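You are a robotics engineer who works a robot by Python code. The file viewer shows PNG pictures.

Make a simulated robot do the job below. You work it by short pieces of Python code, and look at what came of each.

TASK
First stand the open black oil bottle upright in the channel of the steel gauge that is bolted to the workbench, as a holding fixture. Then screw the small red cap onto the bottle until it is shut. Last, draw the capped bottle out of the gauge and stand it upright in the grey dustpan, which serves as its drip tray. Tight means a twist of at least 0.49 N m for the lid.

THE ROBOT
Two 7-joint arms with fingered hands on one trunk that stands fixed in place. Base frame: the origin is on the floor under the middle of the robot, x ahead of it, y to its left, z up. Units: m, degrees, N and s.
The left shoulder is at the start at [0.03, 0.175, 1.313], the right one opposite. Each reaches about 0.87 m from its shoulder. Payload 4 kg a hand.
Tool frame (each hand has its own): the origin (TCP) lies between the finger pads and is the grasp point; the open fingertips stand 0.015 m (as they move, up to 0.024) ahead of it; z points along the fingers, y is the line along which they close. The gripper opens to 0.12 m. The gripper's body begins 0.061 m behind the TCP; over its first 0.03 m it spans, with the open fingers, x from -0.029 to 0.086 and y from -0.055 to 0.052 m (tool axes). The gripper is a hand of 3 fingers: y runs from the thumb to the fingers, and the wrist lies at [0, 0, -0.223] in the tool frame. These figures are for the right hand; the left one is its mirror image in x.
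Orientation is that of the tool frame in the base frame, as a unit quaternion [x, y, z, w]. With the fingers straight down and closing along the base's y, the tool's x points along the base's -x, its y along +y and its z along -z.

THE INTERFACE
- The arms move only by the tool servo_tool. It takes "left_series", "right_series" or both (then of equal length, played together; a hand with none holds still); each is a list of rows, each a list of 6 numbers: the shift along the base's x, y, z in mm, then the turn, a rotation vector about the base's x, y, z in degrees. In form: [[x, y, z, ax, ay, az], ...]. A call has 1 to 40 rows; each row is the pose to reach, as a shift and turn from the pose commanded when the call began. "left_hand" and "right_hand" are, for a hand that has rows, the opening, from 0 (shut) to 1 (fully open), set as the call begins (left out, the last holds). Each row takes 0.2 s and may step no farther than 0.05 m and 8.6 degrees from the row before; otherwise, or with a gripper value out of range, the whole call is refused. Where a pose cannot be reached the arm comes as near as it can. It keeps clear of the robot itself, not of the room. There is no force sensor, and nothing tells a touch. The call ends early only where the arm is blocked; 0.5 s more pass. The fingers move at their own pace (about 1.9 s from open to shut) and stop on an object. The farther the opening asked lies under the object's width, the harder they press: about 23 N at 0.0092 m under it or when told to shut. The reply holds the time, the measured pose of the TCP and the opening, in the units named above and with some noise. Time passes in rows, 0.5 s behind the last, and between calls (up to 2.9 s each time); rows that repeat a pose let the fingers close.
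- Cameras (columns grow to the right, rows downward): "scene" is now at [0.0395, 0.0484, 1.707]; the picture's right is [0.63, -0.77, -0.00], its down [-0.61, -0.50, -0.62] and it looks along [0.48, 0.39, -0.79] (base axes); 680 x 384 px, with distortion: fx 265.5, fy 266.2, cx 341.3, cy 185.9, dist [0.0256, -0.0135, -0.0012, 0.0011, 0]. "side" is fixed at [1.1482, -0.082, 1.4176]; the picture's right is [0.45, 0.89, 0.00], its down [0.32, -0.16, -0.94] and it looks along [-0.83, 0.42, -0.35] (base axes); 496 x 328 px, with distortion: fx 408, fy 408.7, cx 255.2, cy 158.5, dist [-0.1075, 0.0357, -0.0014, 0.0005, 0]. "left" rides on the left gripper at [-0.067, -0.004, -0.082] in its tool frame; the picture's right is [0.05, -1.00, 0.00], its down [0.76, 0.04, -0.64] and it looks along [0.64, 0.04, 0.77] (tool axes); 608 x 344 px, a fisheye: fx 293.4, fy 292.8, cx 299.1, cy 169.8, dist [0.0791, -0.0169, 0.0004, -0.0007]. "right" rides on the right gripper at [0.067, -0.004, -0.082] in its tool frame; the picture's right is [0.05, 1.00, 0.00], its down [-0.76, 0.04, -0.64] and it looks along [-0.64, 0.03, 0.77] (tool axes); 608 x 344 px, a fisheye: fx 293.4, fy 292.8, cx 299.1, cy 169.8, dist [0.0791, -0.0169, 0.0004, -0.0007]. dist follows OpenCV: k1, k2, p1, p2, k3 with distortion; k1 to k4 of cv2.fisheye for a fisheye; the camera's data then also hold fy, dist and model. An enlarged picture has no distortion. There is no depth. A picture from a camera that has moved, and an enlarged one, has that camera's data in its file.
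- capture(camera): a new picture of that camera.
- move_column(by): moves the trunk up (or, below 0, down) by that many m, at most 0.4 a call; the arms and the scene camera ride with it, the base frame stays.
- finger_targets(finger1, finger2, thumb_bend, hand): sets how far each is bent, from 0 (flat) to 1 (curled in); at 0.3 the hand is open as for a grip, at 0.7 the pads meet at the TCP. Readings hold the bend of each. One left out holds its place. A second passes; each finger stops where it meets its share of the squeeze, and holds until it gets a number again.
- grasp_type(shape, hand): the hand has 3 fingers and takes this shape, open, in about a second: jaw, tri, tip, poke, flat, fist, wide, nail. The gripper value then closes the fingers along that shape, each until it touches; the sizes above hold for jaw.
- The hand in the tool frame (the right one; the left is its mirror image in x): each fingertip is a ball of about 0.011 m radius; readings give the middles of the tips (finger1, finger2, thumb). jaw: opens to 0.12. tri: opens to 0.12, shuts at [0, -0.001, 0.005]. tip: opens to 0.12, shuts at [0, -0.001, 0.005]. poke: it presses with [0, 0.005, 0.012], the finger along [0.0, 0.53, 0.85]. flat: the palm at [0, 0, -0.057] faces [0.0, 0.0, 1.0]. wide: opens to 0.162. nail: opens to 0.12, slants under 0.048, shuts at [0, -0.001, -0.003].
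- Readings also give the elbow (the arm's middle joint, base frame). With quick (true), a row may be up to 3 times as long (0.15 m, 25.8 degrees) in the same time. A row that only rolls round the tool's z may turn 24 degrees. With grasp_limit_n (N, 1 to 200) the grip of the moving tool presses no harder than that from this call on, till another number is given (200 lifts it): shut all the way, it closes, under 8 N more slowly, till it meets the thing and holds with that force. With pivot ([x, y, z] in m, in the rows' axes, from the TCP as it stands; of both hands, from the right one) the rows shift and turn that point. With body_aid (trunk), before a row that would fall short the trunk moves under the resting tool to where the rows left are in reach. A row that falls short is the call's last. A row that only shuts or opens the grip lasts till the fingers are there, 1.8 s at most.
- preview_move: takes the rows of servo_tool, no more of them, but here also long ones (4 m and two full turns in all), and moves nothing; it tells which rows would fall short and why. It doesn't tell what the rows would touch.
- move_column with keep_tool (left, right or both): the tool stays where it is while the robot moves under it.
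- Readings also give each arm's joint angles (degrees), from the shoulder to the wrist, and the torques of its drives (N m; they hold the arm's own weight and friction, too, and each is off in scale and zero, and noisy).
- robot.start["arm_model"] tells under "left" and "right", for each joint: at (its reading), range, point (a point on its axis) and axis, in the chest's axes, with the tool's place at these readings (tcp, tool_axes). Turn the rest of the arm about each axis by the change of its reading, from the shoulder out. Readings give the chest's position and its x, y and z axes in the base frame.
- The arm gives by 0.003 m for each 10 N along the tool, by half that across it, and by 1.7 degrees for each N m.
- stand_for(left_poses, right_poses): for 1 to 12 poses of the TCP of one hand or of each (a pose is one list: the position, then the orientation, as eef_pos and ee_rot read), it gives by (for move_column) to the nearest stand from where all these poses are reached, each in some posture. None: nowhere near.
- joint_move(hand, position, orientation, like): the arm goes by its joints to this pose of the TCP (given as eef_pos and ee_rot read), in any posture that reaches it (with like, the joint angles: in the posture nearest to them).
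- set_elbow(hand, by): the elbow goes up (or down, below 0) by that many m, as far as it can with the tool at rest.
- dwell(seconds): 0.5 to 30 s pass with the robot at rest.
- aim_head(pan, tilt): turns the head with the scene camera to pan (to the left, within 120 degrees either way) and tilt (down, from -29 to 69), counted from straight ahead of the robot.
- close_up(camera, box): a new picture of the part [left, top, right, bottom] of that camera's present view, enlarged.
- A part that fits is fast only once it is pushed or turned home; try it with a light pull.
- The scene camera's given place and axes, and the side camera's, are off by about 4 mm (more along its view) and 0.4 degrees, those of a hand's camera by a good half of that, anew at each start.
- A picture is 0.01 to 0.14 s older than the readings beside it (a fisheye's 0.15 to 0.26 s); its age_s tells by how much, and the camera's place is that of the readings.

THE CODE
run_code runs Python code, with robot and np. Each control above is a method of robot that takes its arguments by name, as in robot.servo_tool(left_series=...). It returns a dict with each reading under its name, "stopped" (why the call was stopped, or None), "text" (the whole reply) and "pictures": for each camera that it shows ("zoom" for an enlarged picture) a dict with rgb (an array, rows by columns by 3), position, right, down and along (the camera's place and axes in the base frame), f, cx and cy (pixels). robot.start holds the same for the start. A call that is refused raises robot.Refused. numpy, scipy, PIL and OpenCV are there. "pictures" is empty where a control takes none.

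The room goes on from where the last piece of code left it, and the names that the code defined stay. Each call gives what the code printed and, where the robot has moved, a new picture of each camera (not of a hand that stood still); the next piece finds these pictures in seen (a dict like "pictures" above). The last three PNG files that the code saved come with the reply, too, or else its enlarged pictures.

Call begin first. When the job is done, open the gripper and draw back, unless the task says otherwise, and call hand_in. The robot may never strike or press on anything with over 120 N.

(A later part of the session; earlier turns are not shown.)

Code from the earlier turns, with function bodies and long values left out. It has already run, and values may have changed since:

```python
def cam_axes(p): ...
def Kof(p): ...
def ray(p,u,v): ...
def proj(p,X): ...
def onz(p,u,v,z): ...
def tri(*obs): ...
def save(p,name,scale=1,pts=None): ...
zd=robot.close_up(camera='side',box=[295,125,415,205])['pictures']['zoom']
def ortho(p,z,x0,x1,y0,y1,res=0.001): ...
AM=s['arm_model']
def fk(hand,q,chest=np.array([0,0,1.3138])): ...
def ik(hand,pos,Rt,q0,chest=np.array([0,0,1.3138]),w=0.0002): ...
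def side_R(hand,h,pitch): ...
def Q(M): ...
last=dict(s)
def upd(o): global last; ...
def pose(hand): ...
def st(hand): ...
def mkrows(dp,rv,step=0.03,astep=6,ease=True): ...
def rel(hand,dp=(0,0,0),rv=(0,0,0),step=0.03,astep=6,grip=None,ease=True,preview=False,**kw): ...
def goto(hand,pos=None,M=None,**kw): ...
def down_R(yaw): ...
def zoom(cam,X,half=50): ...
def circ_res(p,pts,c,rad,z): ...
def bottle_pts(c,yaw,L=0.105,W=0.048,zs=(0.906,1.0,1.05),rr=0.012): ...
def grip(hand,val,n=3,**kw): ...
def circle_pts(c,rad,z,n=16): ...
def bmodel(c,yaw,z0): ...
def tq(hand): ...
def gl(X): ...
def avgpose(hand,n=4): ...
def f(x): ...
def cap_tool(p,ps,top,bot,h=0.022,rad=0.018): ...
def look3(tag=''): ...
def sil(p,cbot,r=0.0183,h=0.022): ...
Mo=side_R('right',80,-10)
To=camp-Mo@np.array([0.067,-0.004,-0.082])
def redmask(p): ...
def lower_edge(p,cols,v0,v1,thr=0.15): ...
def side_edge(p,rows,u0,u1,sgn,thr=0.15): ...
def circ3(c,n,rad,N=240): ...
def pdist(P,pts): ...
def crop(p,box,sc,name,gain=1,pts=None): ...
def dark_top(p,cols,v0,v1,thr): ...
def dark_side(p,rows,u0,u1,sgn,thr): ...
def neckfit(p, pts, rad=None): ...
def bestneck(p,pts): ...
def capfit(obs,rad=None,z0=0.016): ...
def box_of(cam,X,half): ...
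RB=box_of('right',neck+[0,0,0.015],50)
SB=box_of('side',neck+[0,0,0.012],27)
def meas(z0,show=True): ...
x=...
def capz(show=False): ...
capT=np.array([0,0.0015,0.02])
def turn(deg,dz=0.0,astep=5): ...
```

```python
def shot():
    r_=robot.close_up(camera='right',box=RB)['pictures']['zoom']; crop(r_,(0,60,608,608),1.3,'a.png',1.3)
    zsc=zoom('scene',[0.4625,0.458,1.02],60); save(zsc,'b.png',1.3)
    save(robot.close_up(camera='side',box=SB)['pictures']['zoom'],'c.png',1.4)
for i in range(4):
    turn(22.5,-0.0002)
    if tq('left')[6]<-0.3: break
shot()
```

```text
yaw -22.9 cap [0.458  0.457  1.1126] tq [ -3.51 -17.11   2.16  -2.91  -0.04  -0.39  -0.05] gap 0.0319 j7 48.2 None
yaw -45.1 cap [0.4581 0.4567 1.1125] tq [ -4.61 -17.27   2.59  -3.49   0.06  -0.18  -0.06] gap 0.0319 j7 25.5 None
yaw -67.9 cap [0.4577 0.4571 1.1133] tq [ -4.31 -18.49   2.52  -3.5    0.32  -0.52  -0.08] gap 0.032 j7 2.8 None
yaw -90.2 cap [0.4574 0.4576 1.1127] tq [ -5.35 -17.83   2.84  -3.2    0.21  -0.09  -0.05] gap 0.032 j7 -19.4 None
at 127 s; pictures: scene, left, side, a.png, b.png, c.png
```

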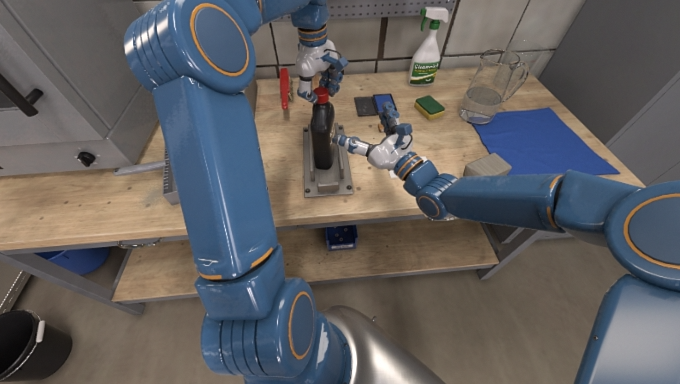

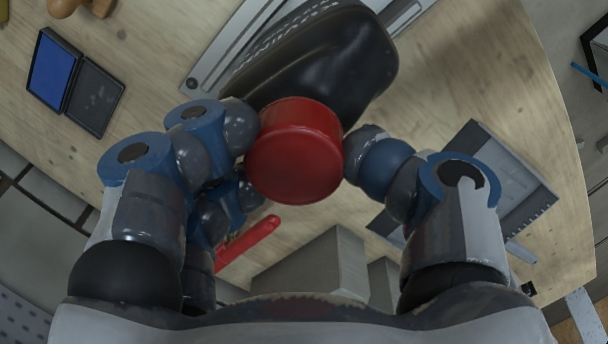

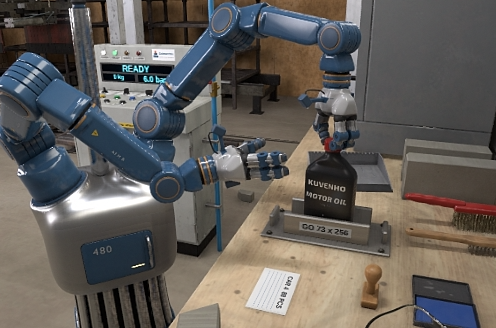

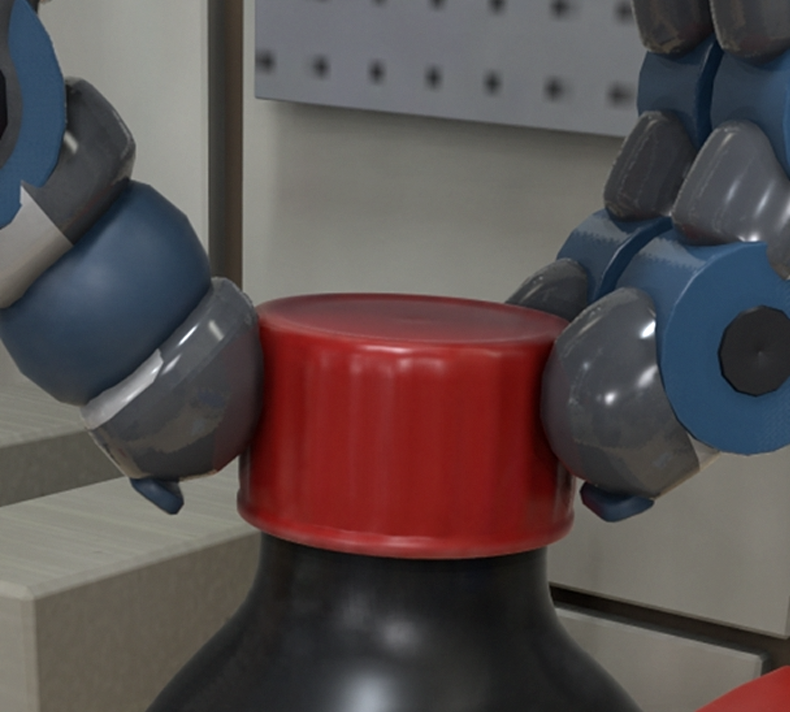

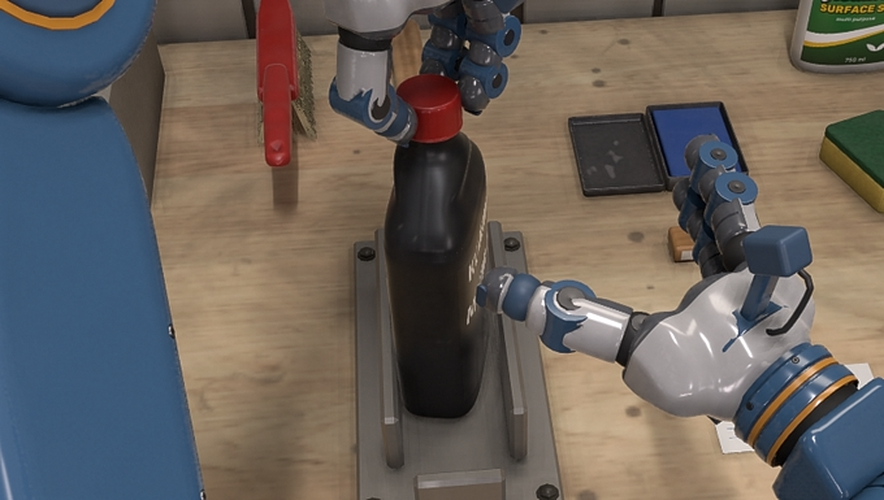

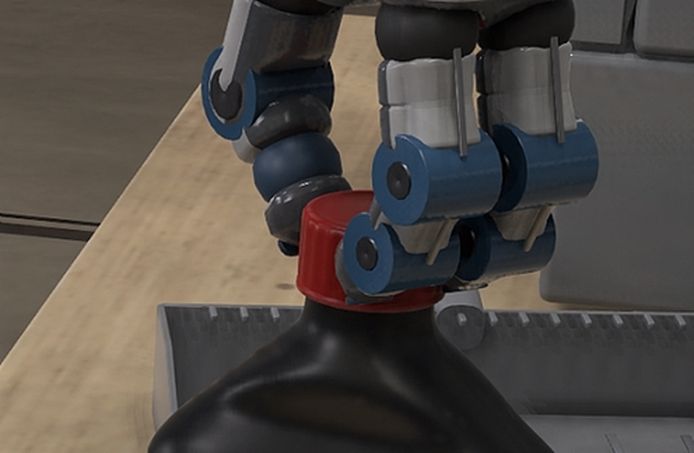

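```python
for i in range(9):
    turn(15,-0.00013)
    if tq('left')[6]<-0.28: break
shot()
```

```text
yaw -105.2 cap [0.4584 0.4578 1.1128] tq [ -4.78 -18.58   2.97  -2.89   0.34  -0.14  -0.1 ] gap 0.032 j7 -33.4 None
yaw -120.3 cap [0.4586 0.4566 1.1124] tq [ -4.99 -19.27   3.06  -2.79   0.31  -0.19  -0.09] gap 0.0319 j7 -48.2 None
yaw -135.5 cap [0.4572 0.4583 1.1116] tq [ -4.31 -18.89   3.12  -2.9    0.1    0.07  -0.07] gap 0.0319 j7 -62.8 None
yaw -150.5 cap [0.4584 0.4579 1.1132] tq [ -5.43 -19.05   3.06  -2.94   0.44  -0.06  -0.09] gap 0.0322 j7 -77.0 None
yaw -165.3 cap [0.4577 0.4599 1.1113] tq [ -5.48 -20.41   3.01  -2.77   0.24  -0.28  -0.03] gap 0.0321 j7 -91.2 None
yaw -179.9 cap [0.4587 0.4569 1.112 ] tq [ -5.32 -20.18   3.37  -2.28   0.4    0.18  -0.28] gap 0.0321 j7 -104.8 None
yaw 165.5 cap [0.4587 0.4569 1.1122] tq [ -7.22 -21.     4.06  -2.72   0.59  -0.08  -0.61] gap 0.0315 j7 -118.3 None
at 134 s; pictures: scene, left, side, a.png, b.png, c.png
```

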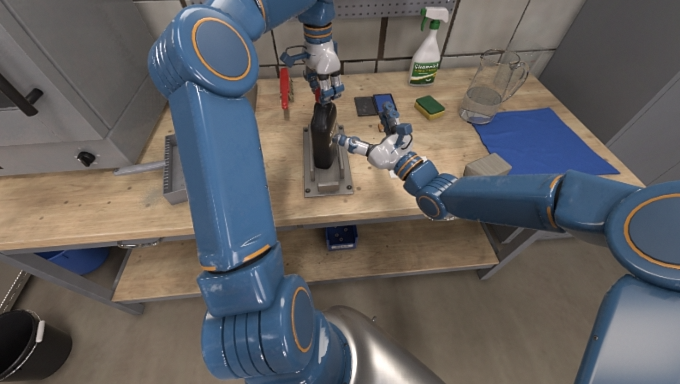

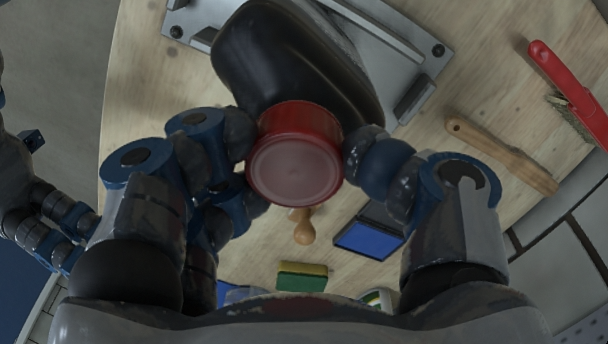

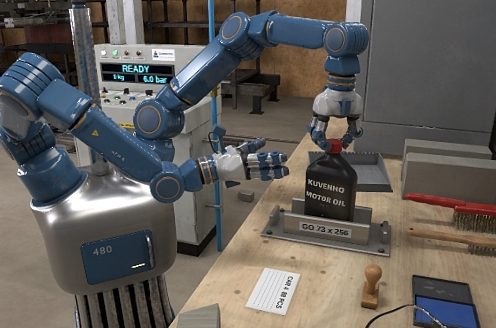

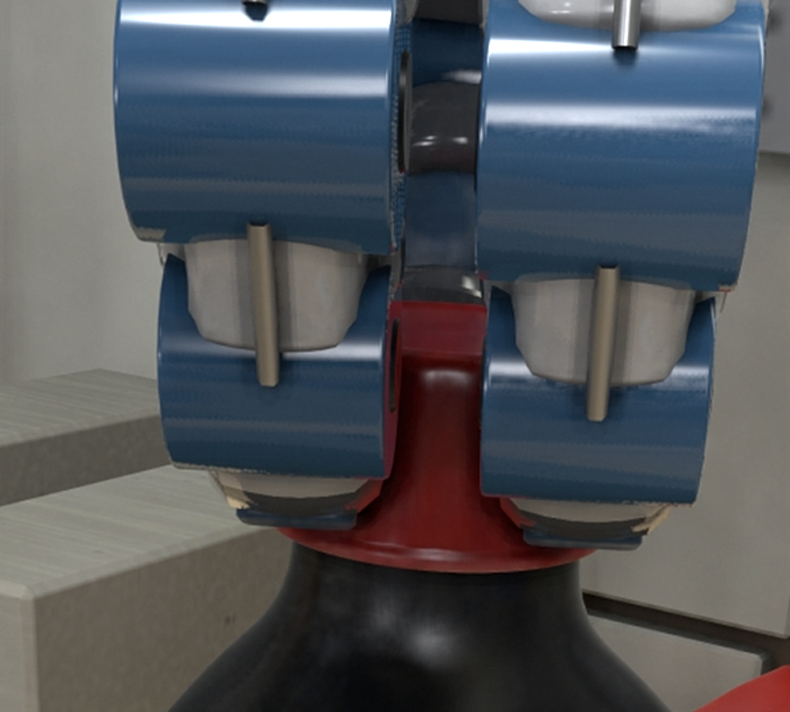

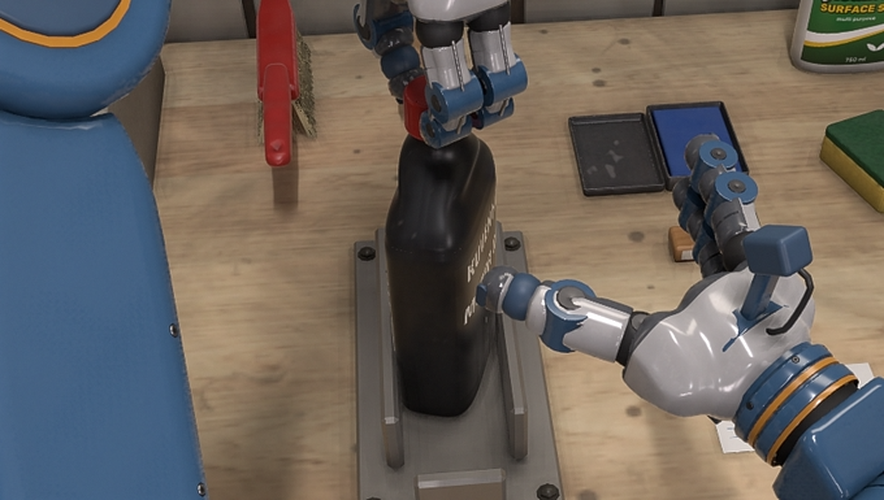

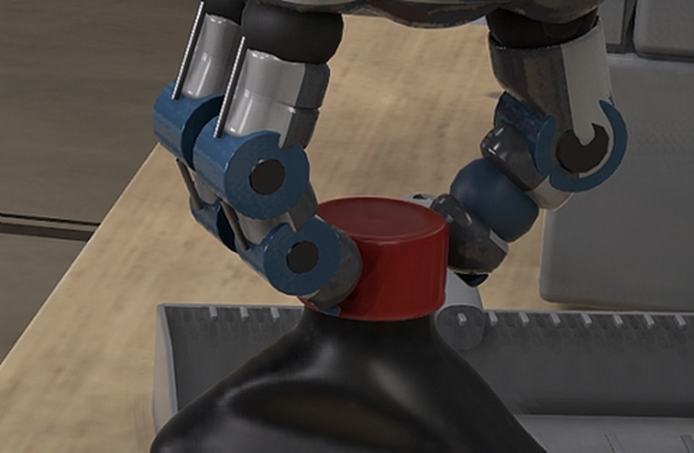

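```python
for i in range(4):
    turn(3.5,0)
    print(last['left_fingertips'])
    if tq('left')[6]<-0.78: break
T7=[]
for i in range(4):
    upd(robot.dwell(seconds=0.5)); T7.append(tq('left')[6])
print(T7)
shot()
```

```text
yaw 162.2 cap [0.459  0.4573 1.1115] tq [ -7.02 -20.45   4.37  -2.58   0.72  -0.3   -0.71] gap 0.0315 j7 -121.3 None
[[-0.0119, 0.0251, 0.0042], [0.0191, 0.0229, 0.0031], [0.0006, -0.0265, 0.0023]]
yaw 158.4 cap [0.4601 0.4582 1.1117] tq [ -6.59 -21.02   3.6   -2.66   0.45   0.17  -0.71] gap 0.0311 j7 -124.9 None
[[-0.0128, 0.0251, 0.0043], [0.0181, 0.022, 0.0034], [0.0006, -0.0265, 0.0023]]
yaw 155.3 cap [0.4601 0.4583 1.1115] tq [ -5.22 -20.11   3.67  -2.33   0.35   0.47  -0.76] gap 0.0319 j7 -127.7 None
[[-0.0128, 0.0251, 0.0043], [0.0181, 0.022, 0.0034], [0.0006, -0.0265, 0.0023]]
yaw 151.9 cap [0.4602 0.4582 1.1115] tq [ -5.63 -21.5    3.7   -2.29   0.31   0.55  -0.81] gap 0.0319 j7 -130.2 None
[[-0.0126, 0.0254, 0.0038], [0.0181, 0.022, 0.0034], [0.0006, -0.0265, 0.0023]]
[np.float64(-0.88), np.float64(-0.85), np.float64(-0.85), np.float64(-0.85)]
at 139 s; pictures: scene, left, side, a.png, b.png, c.png
```

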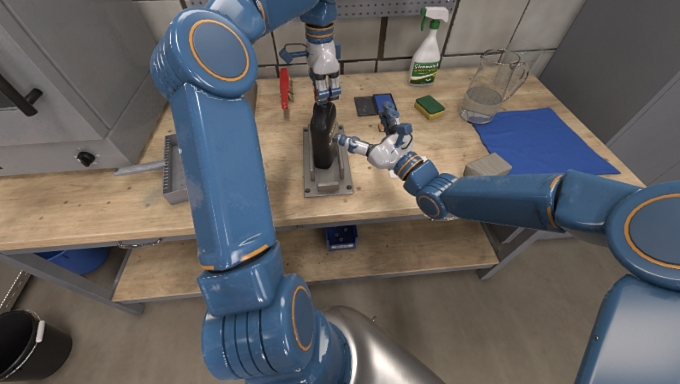

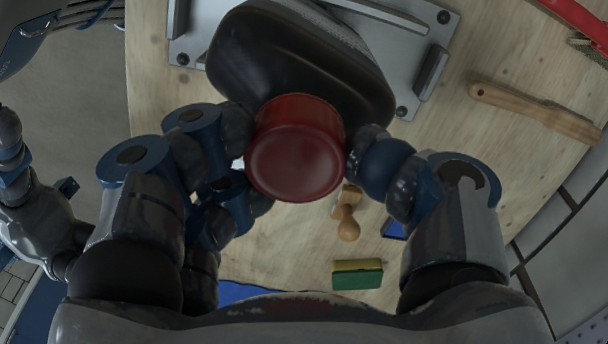

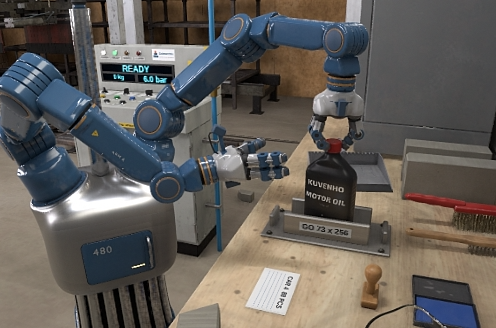

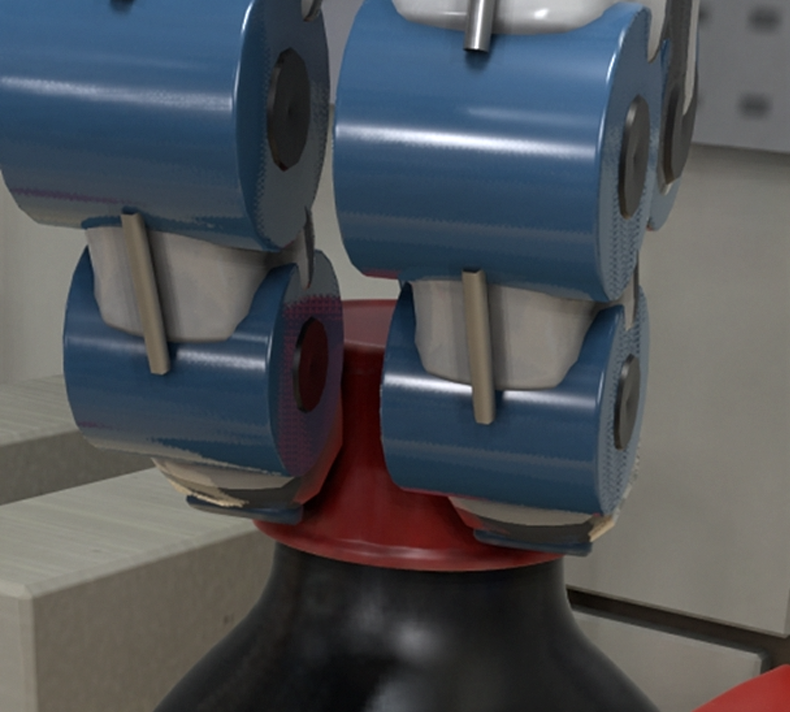

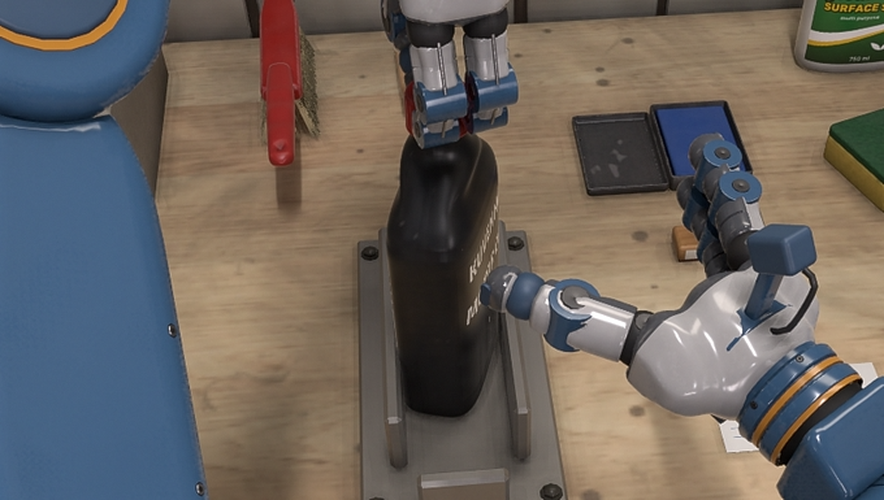

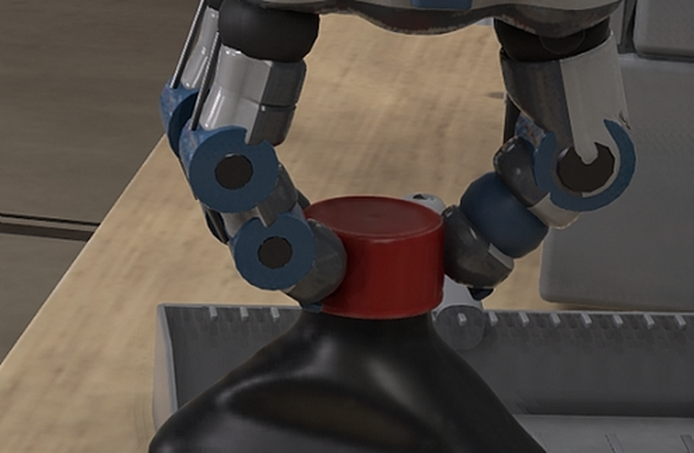

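```python
grip('left',0.33,4); print(tq('left'))
grip('left',0.6,4); print(tq('left'))
rel('left',[0,0,0.07],step=0.015); st('left')
shot()
```

```text
left gap 0.0402 bend [0.58, 0.61, 0.56] tips [[-0.0123, 0.029, 0.0042], [0.0172, 0.0263, 0.0046], [0.0002, -0.0307, 0.0022]] stopped None
[ -5.19 -22.47   3.69  -3.42   0.09   0.08   0.02]
left gap 0.0719 bend [0.46, 0.46, 0.46] tips [[-0.0151, 0.0457, 0.0045], [0.0148, 0.0456, 0.005], [-0.0002, -0.0481, 0.0027]] stopped None
[ -5.   -22.43   3.69  -3.28   0.03   0.07   0.03]
left t 144.2 pos [0.4594 0.4601 1.1998] z [-0.0525 -0.0111 -0.9986] y [-0.4871 -0.8726  0.0353] gap 0.0719 
   q [37.9, 29.2, 35.1, 49.6, -37.1, 103.6, -134.6] tq [-5.49, -21.71, 2.84, -3.02, -0.05, 0.08, -0.03] elbow [0.1896, 0.3643, 1.3387] chest 1.1139 stopped None
at 144 s; pictures: scene, left, side, a.png, b.png, c.png
```

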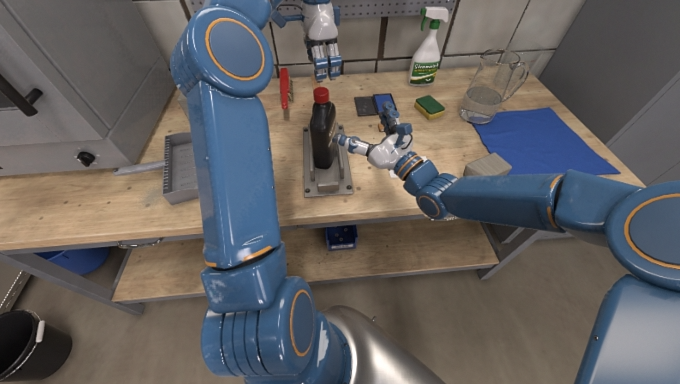

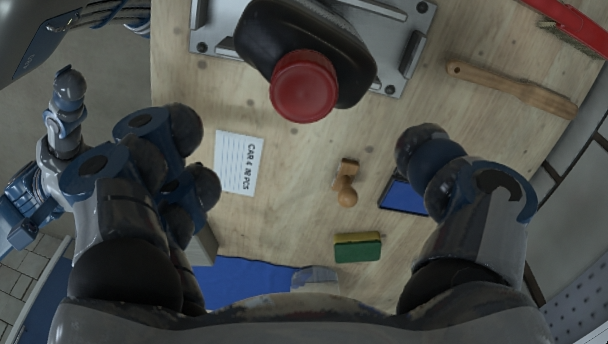

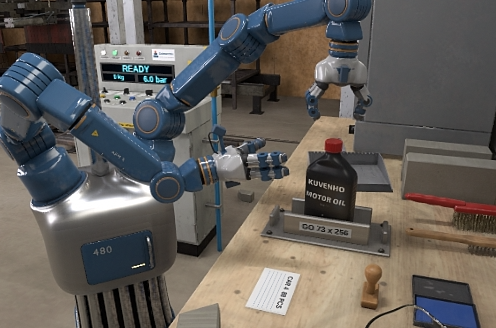

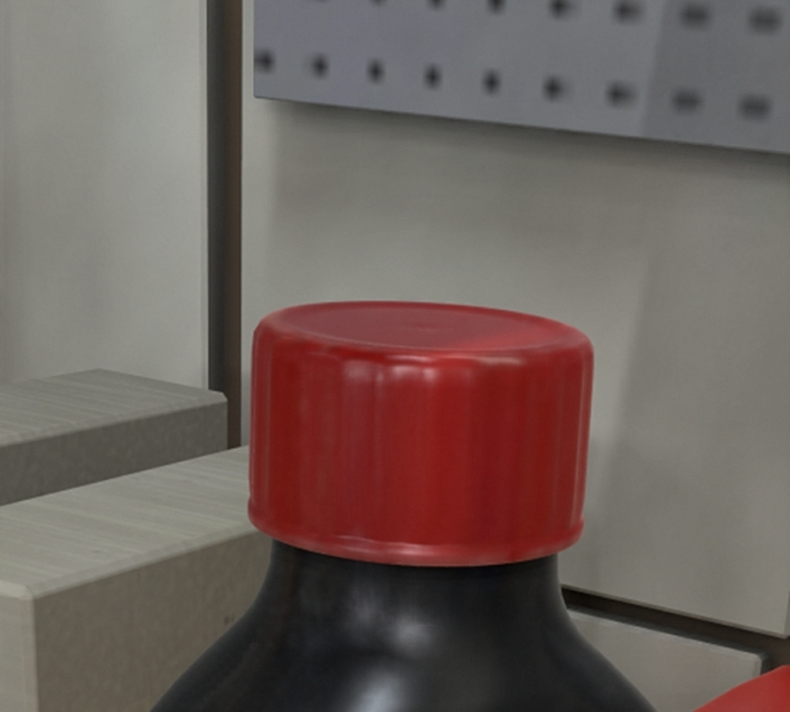

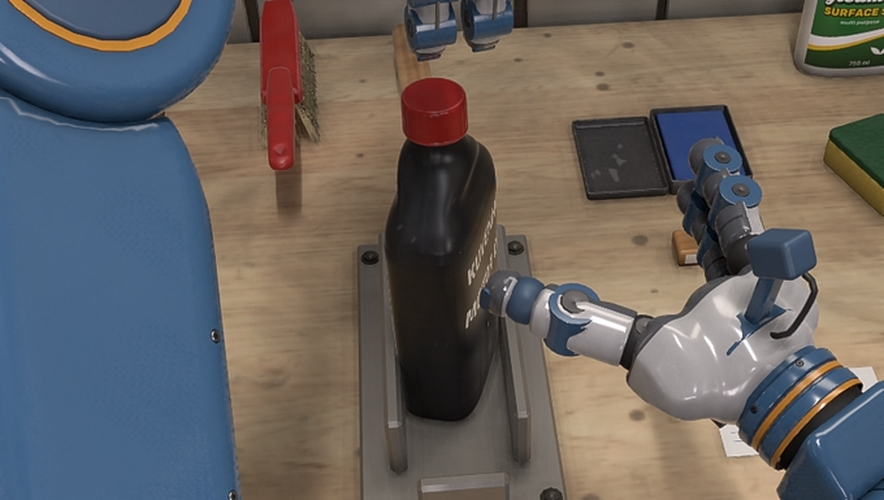

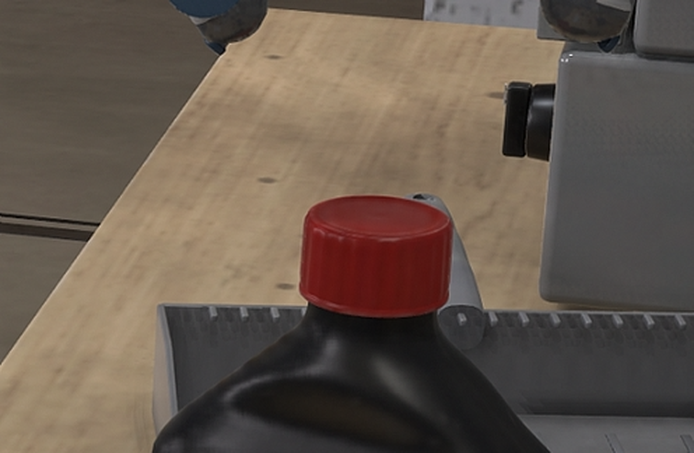

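```python
goto('right',To-[0,0.12,0],Mo); goto('right',[0.50,0.03,1.16],side_R('right',35,10))
goto('left',[0.459,0.458,1.205],down_R(152),grip=1.0)
rel('left',rv=[0,0,148],astep=14); st('left')   # yaw -60
zt1=zoom('left',[0.459,0.457,1.0],130); save(zt1,'a.png',1.3)
rel('left',rv=[0,0,90],astep=14)
goto('left',[0.30,0.66,1.205],down_R(30)); 
goto('left',[0.29,0.75,1.15],down_R(10)); st('left')
pd1=robot.capture(camera='left')['pictures']['left']
zd1=zoom('left',[0.21,0.72,0.91],150); save(zd1,'b.png',1.5)
```

```text
left t 153.1 pos [0.4608 0.4569 1.2051] z [-0.0025  0.0037 -1.    ] y [ 0.8674  0.4976 -0.0003] gap 0.1188 
   q [28.3, 24.0, 14.8, 53.9, -25.7, 96.7, 10.4] tq [-5.26, -21.7, 2.15, -3.31, 0.15, -0.1, 0.05] elbow [0.1822, 0.3415, 1.3617] chest 1.114 stopped None
left t 161.5 pos [0.2983 0.6746 1.1955] z [-0.0024  0.0015 -1.    ] y [-0.4438  0.8961  0.0024] gap 0.1188 
   q [53.1, 40.4, -5.1, 8.4, -8.4, 114.1, 55.4] tq [-3.73, -25.89, -0.11, -3.35, 0.1, -0.12, -0.03] elbow [0.1751, 0.4381, 1.2615] chest 1.1108 stopped None
at 161 s; pictures: scene, right, left, side, a.png, b.png
```

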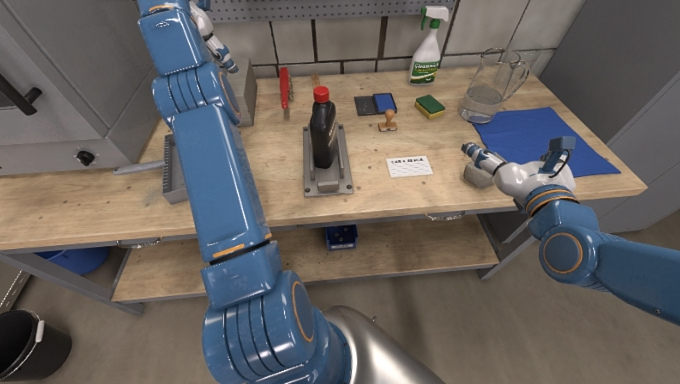

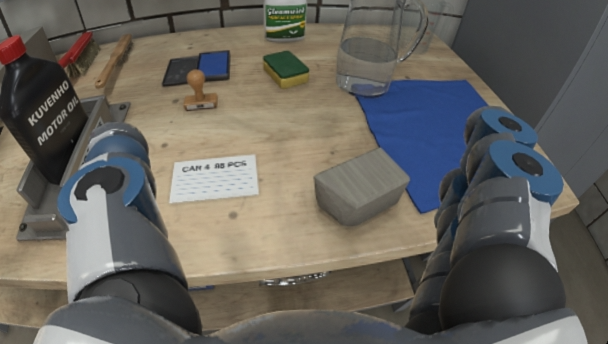

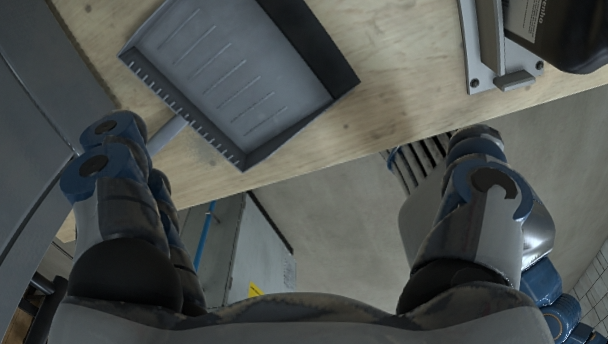

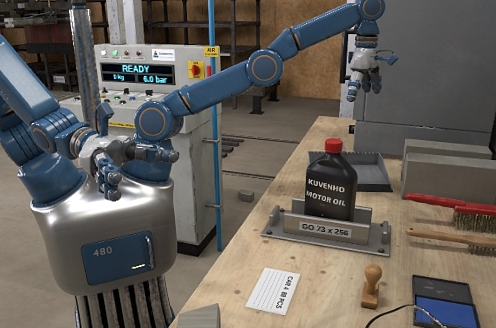

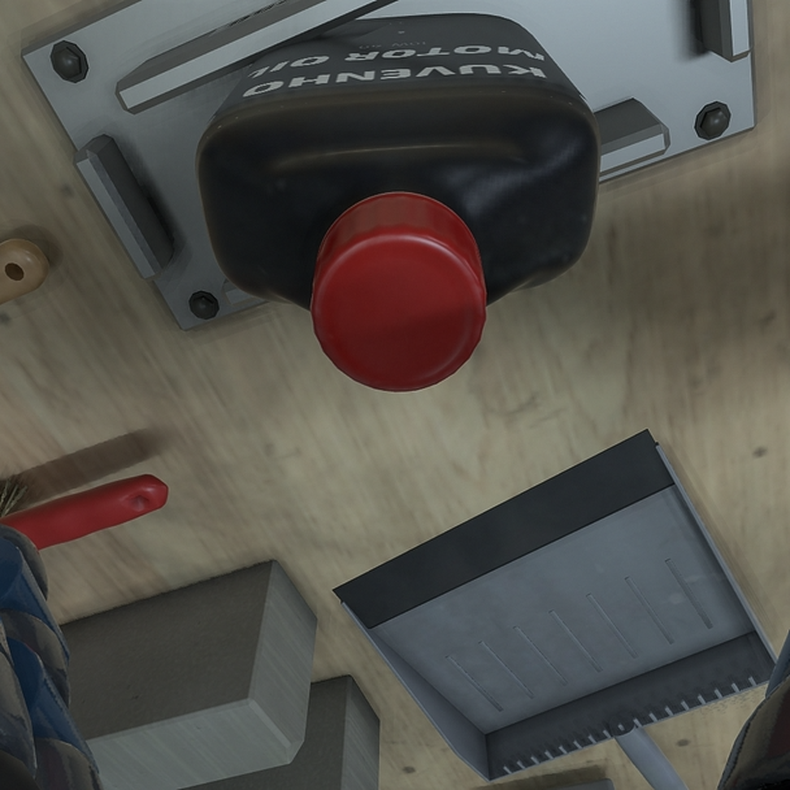

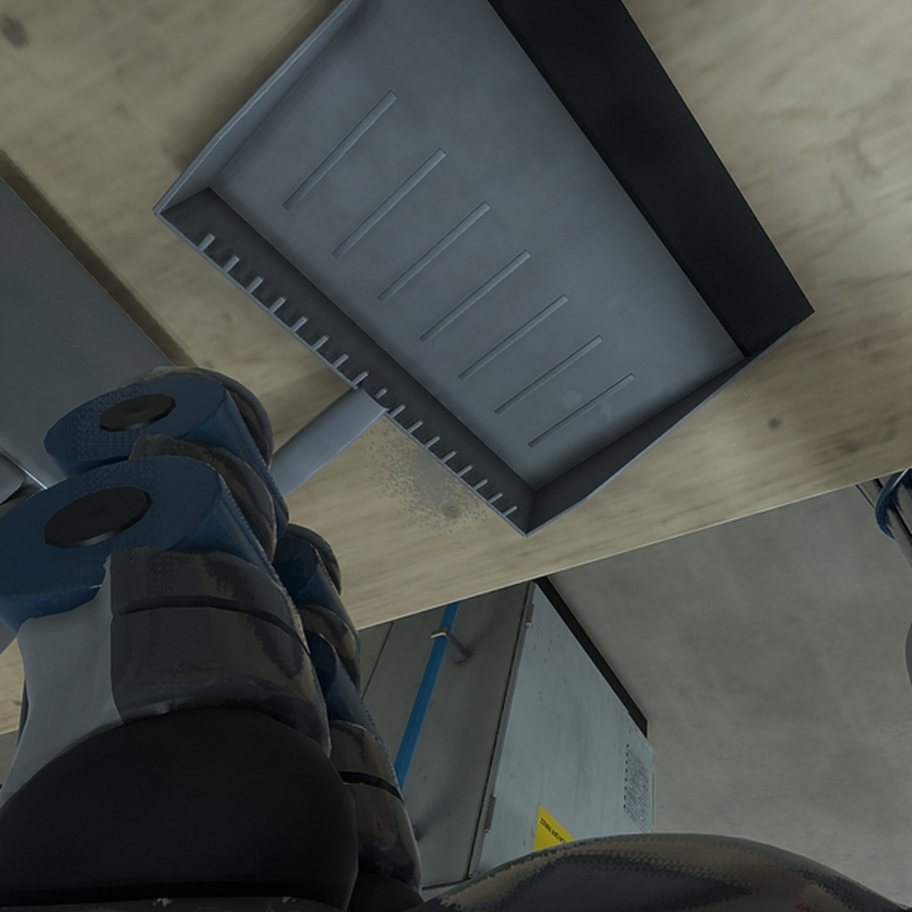

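```python
print(last['text'][-300:])
A=lambda u,v:(zt1,u/1.3,v/1.3); Bq=lambda u,v:(zd1,u/1.5,v/1.5)
print('floor front near',tri(A(674,484),Bq(745,357)))
print('floor back near',tri(A(755,631),Bq(535,490)))
print('floor back far',tri(A(486,735),Bq(207,187),(zd,336,160)))
print('floor front far',tri(A(368,630),(zd,387,238)))
print('rib1 front',tri(A(668,560),Bq(631,377),(zd,92,166)),'back',tri(A(711,628),Bq(531,445)))
print('rib7 front',tri(A(448,657),Bq(392,95)),'back',tri(A(500,709),Bq(286,207),(zd,307,169)))
print('back top far',tri(A(490,780),Bq(156,212),(zd,343,113)))
# bottle heading from the label's text line and the foot
p1=onz(*A(245,97),1.02);p2=onz(*A(545,83),1.02);print('text',np.degrees(np.arctan2(*(p1-p2)[1::-1])),p1,p2)
p1=onz(*A(360,19),0.912);p2=onz(*A(485,14),0.912);print('foot',np.degrees(np.arctan2(*(p1-p2)[1::-1])),p1,p2)
print('cap top',onz(*A(399,310),1.135))
ch=np.array([0,0,1.113]); rg=np.array(AM['left']['range'])
for pitch in [10,20]:
  for nm,pos,M in [('pre',[0.36,0.40,1.05],side_R('left',29,pitch)),('grasp',[0.445,0.449,1.03],side_R('left',29,pitch)),('pan',[0.20,0.71,1.03],side_R('left',60,pitch))]:
    print(nm,pitch)
    for q0 in [[20,30,-10,110,0,-40,80],[50,50,-60,120,0,-60,100],[70,70,-100,120,0,-60,100],[0,20,20,120,0,-60,60]]:
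        q,e=ik('left',np.array(pos),M,np.array(q0,float),ch)
        print('  ',np.round(q),fk('left',q,ch)[2][3],round(e,4))
```

```text
.07]
right_elbow: [0.1583, -0.2477, 1.4075]
left joints allow a turn about the tool's z of: [230.0, -110.0]
trunk travel left (down, up): [-0.173, 0.367]
chest position: [0.001, 0.0009, 1.1108]
chest axes: [[1.0, 0.0, -0.0003], [0.0, 1.0, -0.0001], [0.0003, 0.0001, 1.0]]
head pan, tilt: [39.3, 51.7]
floor front near (array([0.2043, 0.5796, 0.9007]), [0.0025, 0.0025])
floor back near (array([0.0561, 0.6637, 0.8963]), [0.0034, 0.0034])
floor back far (array([0.1777, 0.8709, 0.9024]), [0.0106, 0.004, 0.008])
floor front far (array([0.3174, 0.7977, 0.8997]), [0.0057, 0.0057])
rib1 front (array([0.1767, 0.631 , 0.9283]), [0.0131, 0.0115, 0.0128]) back (array([0.0892, 0.6763, 0.8959]), [0.0044, 0.0044])
rib7 front (array([0.2536, 0.7909, 0.9011]), [0.0053, 0.0053]) back (array([0.1852, 0.8331, 0.9036]), [0.0093, 0.003, 0.0073])
back top far (array([0.1767, 0.8734, 0.944 ]), [0.0106, 0.0039, 0.0083])
text 29.01309414774938 [0.5085 0.4639 1.02  ] [0.4274 0.4189 1.02  ]
foot 28.586178574861567 [0.4833 0.4426 0.912 ] [0.4381 0.418  0.912 ]
cap top [0.4582 0.4585 1.135 ]
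pre 10
   [ -3.  21. -58. 147. -31. -76.  99.] [0.168  0.3007 1.3909] 0.6339
   [-13.  29. -70. 147. -31. -81. 107.] [0.2055 0.2683 1.3823] 0.6339
   [-17.  38. -78. 147. -30. -86. 116.] [0.2432 0.2344 1.364 ] 0.6339
   [  1.  19. -53. 147. -31. -75.  96.] [0.1573 0.3098 1.3917] 0.6339
grasp 10
   [ 25.  22. -14. 141.  -8. -73.  80.] [0.1671 0.3462 1.3659] 0.0001
   [  8.  25. -33. 141.  -8. -74.  88.] [0.1929 0.3131 1.3707] 0.0001
   [-11.  34. -56. 141.  -8. -76. 103.] [0.2351 0.2552 1.3649] 0.0001
   [ 34.  21.  -4. 141.  -8. -72.  76.] [0.1562 0.3597 1.362 ] 0.0001
pan 10
   [ 54.  20. -29. 126. -22. -67. 102.] [0.0998 0.398  1.3528] 0.0001
   [ 36.  26. -52. 126. -21. -71. 112.] [0.1487 0.388  1.3424] 0.0001
   [ 22.  41. -73. 126. -18. -77. 129.] [0.2249 0.3695 1.3032] 0.0001
   [ 62.  19. -20. 126. -22. -66.  99.] [0.0846 0.4008 1.3541] 0.0002
pre 20
   [-16.  -4. -53. 147.  -6. -37.  73.] [0.0383 0.315  1.4171] 0.5007
   [-20.  -4. -57. 147.  -5. -37.  72.] [0.0368 0.3169 1.4163] 0.5006
   [ -51.   26. -100.  147.  -33.  -47.  116.] [0.144  0.1996 1.4268] 0.5005
   [-14.  -3. -51. 147.  -6. -37.  74.] [0.0389 0.3142 1.4175] 0.5007
grasp 20
   [ 23.  15. -14. 140.  -4. -55.  77.] [0.1363 0.3328 1.3885] 0.0
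   [  6.  17. -32. 140.  -6. -55.  84.] [0.1522 0.3115 1.3932] 0.0001
   [-14.  23. -55. 140. -10. -57.  96.] [0.1831 0.2701 1.3951] 0.0001
   [ 31.  15.  -4. 140.  -3. -55.  75.] [0.1292 0.3422 1.3855] 0.0001
pan 20
   [ 52.  14. -30. 125. -26. -50. 104.] [0.0838 0.3763 1.3751] 0.0001
   [ 35.  18. -51. 125. -27. -53. 112.] [0.1182 0.3698 1.3706] 0.0001
   [ 17.  35. -78. 125. -30. -63. 132.] [0.2076 0.3524 1.3343] 0.0001
   [ 60.  13. -21. 125. -25. -49. 101.] [0.0733 0.3783 1.3756] 0.0002
at 161 s; pictures: none, as the robot has not moved
```

```python
bc=np.array([0.4585,0.4572]); by=29.0
hb=np.array([np.cos(np.radians(by)),np.sin(np.radians(by)),0])
Gl=np.r_[bc,1.03]-0.016*hb
for cz in [1.113,1.2,1.3]:
  ch=np.array([0,0,cz]); print('chest',cz)
  for nm,pos,M in [('above',Gl-0.02*hb+[0,0,0.19],side_R('left',29,15)),('mid',Gl-0.02*hb+[0,0,0.08],side_R('left',29,15)),('low',Gl-0.015*hb,side_R('left',29,15)),('grasp',Gl,side_R('left',29,15)),('lift',Gl+[0,0,0.09],side_R('left',29,15)),('way',[0.33,0.58,1.12],side_R('left',45,15)),('pan',[0.19,0.71,1.025],side_R('left',60,15)),('panback',[0.14,0.625,1.08],side_R('left',60,15))]:
        q,e=ik('left',np.array(pos),M,np.array([35,30,-15,120,0,-50,80.]),ch)
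        print('  ',nm,np.round(q),fk('left',q,ch)[2][3],round(e,4))
```

```text
chest 1.113
   above [ 33. -16.   7. 135.  14. -25.  62.] [-0.0155  0.2564  1.4348] 0.0002
   mid [ 26.   0.  -6. 144.  -0. -49.  73.] [0.0608 0.3075 1.419 ] 0.0
   low [ 28.  17.  -9. 143.  -6. -66.  77.] [0.1415 0.3438 1.3798] 0.0
   grasp [ 28.  18.  -9. 141.  -6. -64.  77.] [0.1466 0.3448 1.3769] 0.0
   lift [ 25.   1.  -6. 139.   1. -46.  72.] [0.0652 0.3086 1.4181] 0.0001
   way [ 37.  -4. -18. 137. -11. -44.  83.] [0.033  0.3049 1.4217] 0.0001
   pan [ 57.  17. -27. 126. -25. -60. 102.] [0.0857 0.3914 1.3623] 0.0001
   panback [ 54.  -3. -35. 144. -33. -59.  98.] [0.0206 0.3107 1.4191] 0.0001
chest 1.2
   above [ 26.  -4.  -4. 142.   2. -44.  71.] [0.0401 0.2974 1.5116] 0.0001
   mid [ 29.  18. -10. 144.  -7. -68.  78.] [0.1466 0.3466 1.4627] 0.0
   low [ 32.  35. -10. 139.  -9. -80.  79.] [0.2134 0.3777 1.393 ] 0.0001
   grasp [ 32.  36. -10. 136.  -9. -78.  80.] [0.215  0.3766 1.3927] 0.0001
   lift [ 28.  17.  -9. 141.  -6. -63.  77.] [0.1439 0.3436 1.4659] 0.0
   way [ 41.  13. -19. 139. -15. -62.  87.] [0.1033 0.3591 1.4699] 0.0001
   pan [ 62.  33. -24. 122. -21. -72. 101.] [0.1147 0.4443 1.38  ] 0.0001
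   panback [ 61.  19. -30. 143. -29. -80.  98.] [0.0797 0.4018 1.4412] 0.0001
chest 1.3
   above [ 28.  16.  -9. 144.  -6. -66.  77.] [0.1369 0.3421 1.5697] 0.0
   mid [ 34.  40. -10. 138. -10. -84.  79.] [0.2255 0.3844 1.4729] 0.0001
   low [ 37.  55. -10. 129. -11. -90.  80.] [0.2605 0.4    1.3903] 0.0001
   grasp [ 36.  55. -10. 126. -11. -87.  80.] [0.2615 0.3981 1.3925] 0.0001
   lift [ 32.  38. -10. 136.  -9. -79.  80.] [0.2213 0.3796 1.4831] 0.0001
   way [ 47.  34. -17. 134. -14. -79.  89.] [0.1682 0.4159 1.4867] 0.0001
   pan [ 66.  51. -20. 113. -17. -80. 100.] [0.1313 0.4823 1.3854] 0.0001
   panback [ 67.  41. -24. 135. -23. -94.  97.] [0.11   0.4704 1.4356] 0.0001
at 161 s; pictures: none, as the robot has not moved
```

```python
print(goto('left',[0.30,0.58,1.20],down_R(29),preview=True))
goto('left',[0.30,0.58,1.20],down_R(29))
upd(robot.move_column(by=0.05)); st('left')
Ml=side_R('left',29,15)
ab=Gl-0.012*hb+[0,0,0.21]
print(goto('left',ab,Ml,preview=True))
```

```text
every row is in reach
left fingertips at the last pose, as now bent (base frame): [[0.278, 0.65, 1.194], [0.252, 0.635, 1.194], [0.335, 0.517, 1.197]]
left t 164.5 pos [0.2985 0.5812 1.2495] z [-0.0019 -0.0005 -1.    ] y [-0.4897  0.8719  0.0005] gap 0.1188 
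   q [41.9, 10.7, -4.7, 64.8, -12.8, 89.9, 71.3] tq [-3.21, -18.47, 1.28, -4.28, 0.0, 0.03, 0.0] elbow [0.1012, 0.3432, 1.4395] chest 1.16 stopped None
every row is in reach
left fingertips at the last pose, as now bent (base frame): [[0.408, 0.511, 1.254], [0.402, 0.507, 1.225], [0.472, 0.383, 1.239]]
at 164 s; pictures: scene, right, left, side
```

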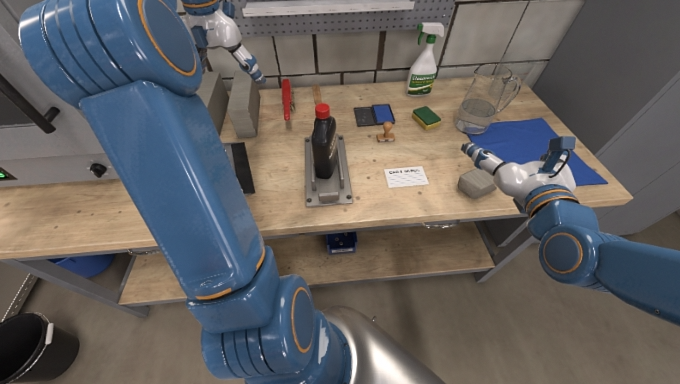

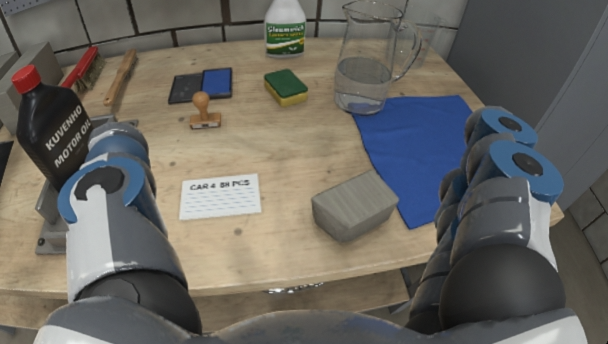

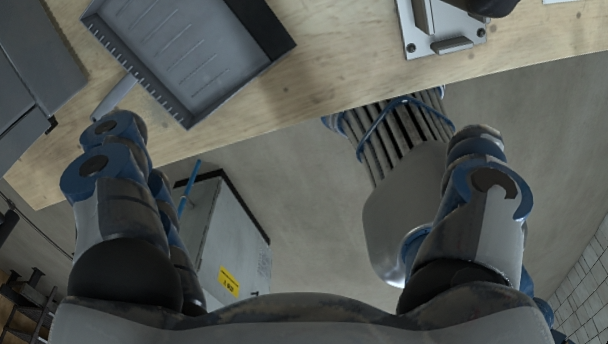

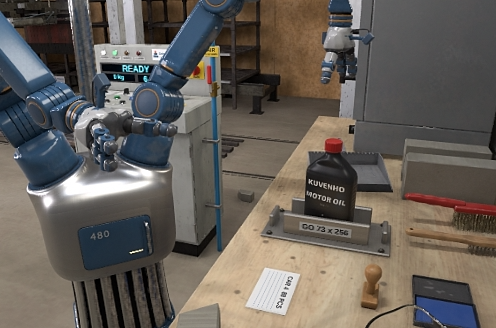

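```python
goto('left',ab,Ml,astep=5); st('left')
zl5=zoom('left',[0.4585,0.4572,1.05],120); save(zl5,'a.png',1.3,np.r_[bottle_pts(bc,by,0.112,0.054,zs=(0.912,1.055)),circle_pts(bc,0.0183,1.135)])
print(goto('left',Gl-0.012*hb,Ml,preview=True))
```

```text
left t 169.1 pos [0.4344 0.4441 1.2402] z [ 0.8476  0.4652 -0.255 ] y [-0.4801  0.8772  0.0045] gap 0.1188 
   q [68.6, -14.6, 36.2, 136.5, -4.1, -30.4, 84.1] tq [-2.39, -10.49, 0.91, -4.17, -0.04, -1.28, 0.05] elbow [0.0292, 0.2322, 1.4882] chest 1.1602 stopped None
every row is in reach
left fingertips at the last pose, as now bent (base frame): [[0.408, 0.51, 1.043], [0.401, 0.506, 1.014], [0.472, 0.382, 1.029]]
at 169 s; pictures: scene, left, side, a.png
```

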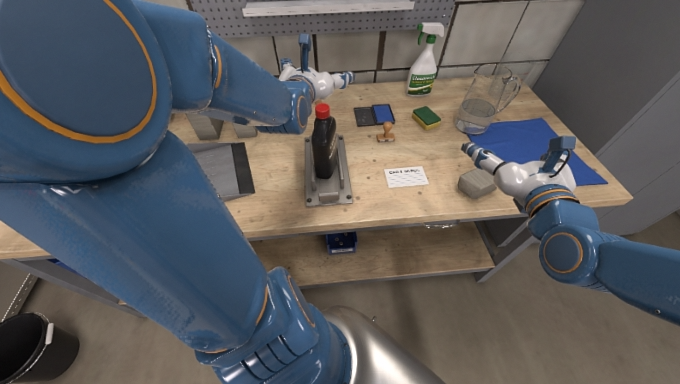

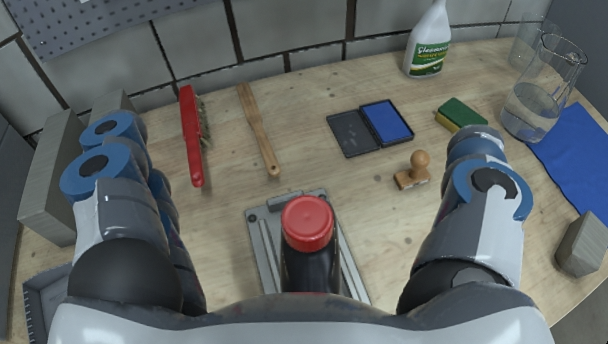

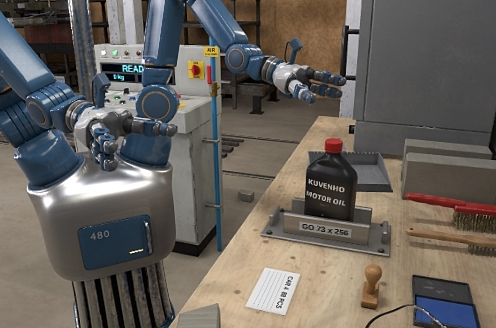

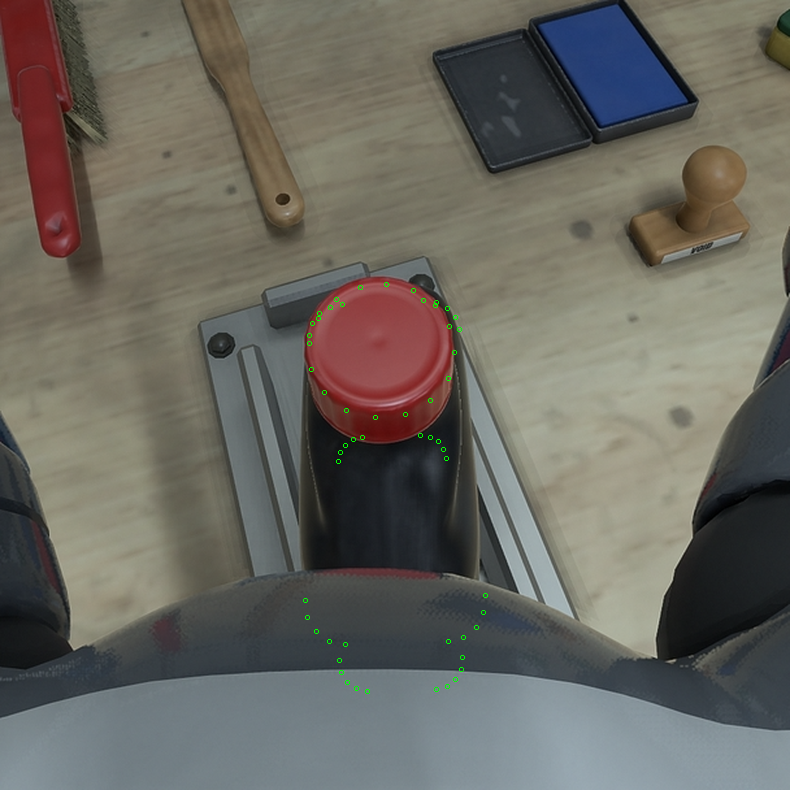

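```python
goto('left',Gl-0.012*hb+[0,0,0.07],Ml,step=0.02); print(pose('left')[0],tq('left'))
goto('left',Gl-0.012*hb,Ml,step=0.012); print(pose('left')[0],tq('left'))
rel('left',0.012*hb,step=0.005); st('left')
za=zoom('side',[0.44,0.45,1.03],75); save(za,'a.png',1.6)
```

```text
[0.4354 0.4436 1.1008] [ -2.95 -14.69   2.98  -1.87  -0.5   -1.36  -0.05]
[0.4341 0.4434 1.031 ] [ -3.08 -17.86   3.47  -0.75  -0.8   -1.21   0.01]
left t 174.9 pos [0.4454 0.4485 1.0287] z [ 0.8458  0.4662 -0.2594] y [-0.4816  0.8764  0.0044] gap 0.1188 
   q [68.5, 31.9, 32.6, 139.0, -6.9, -69.8, 57.4] tq [-2.9, -17.38, 3.47, -1.18, -0.83, -1.23, -0.03] elbow [0.122, 0.4348, 1.3491] chest 1.1609 stopped None
at 175 s; pictures: scene, left, side, a.png
```

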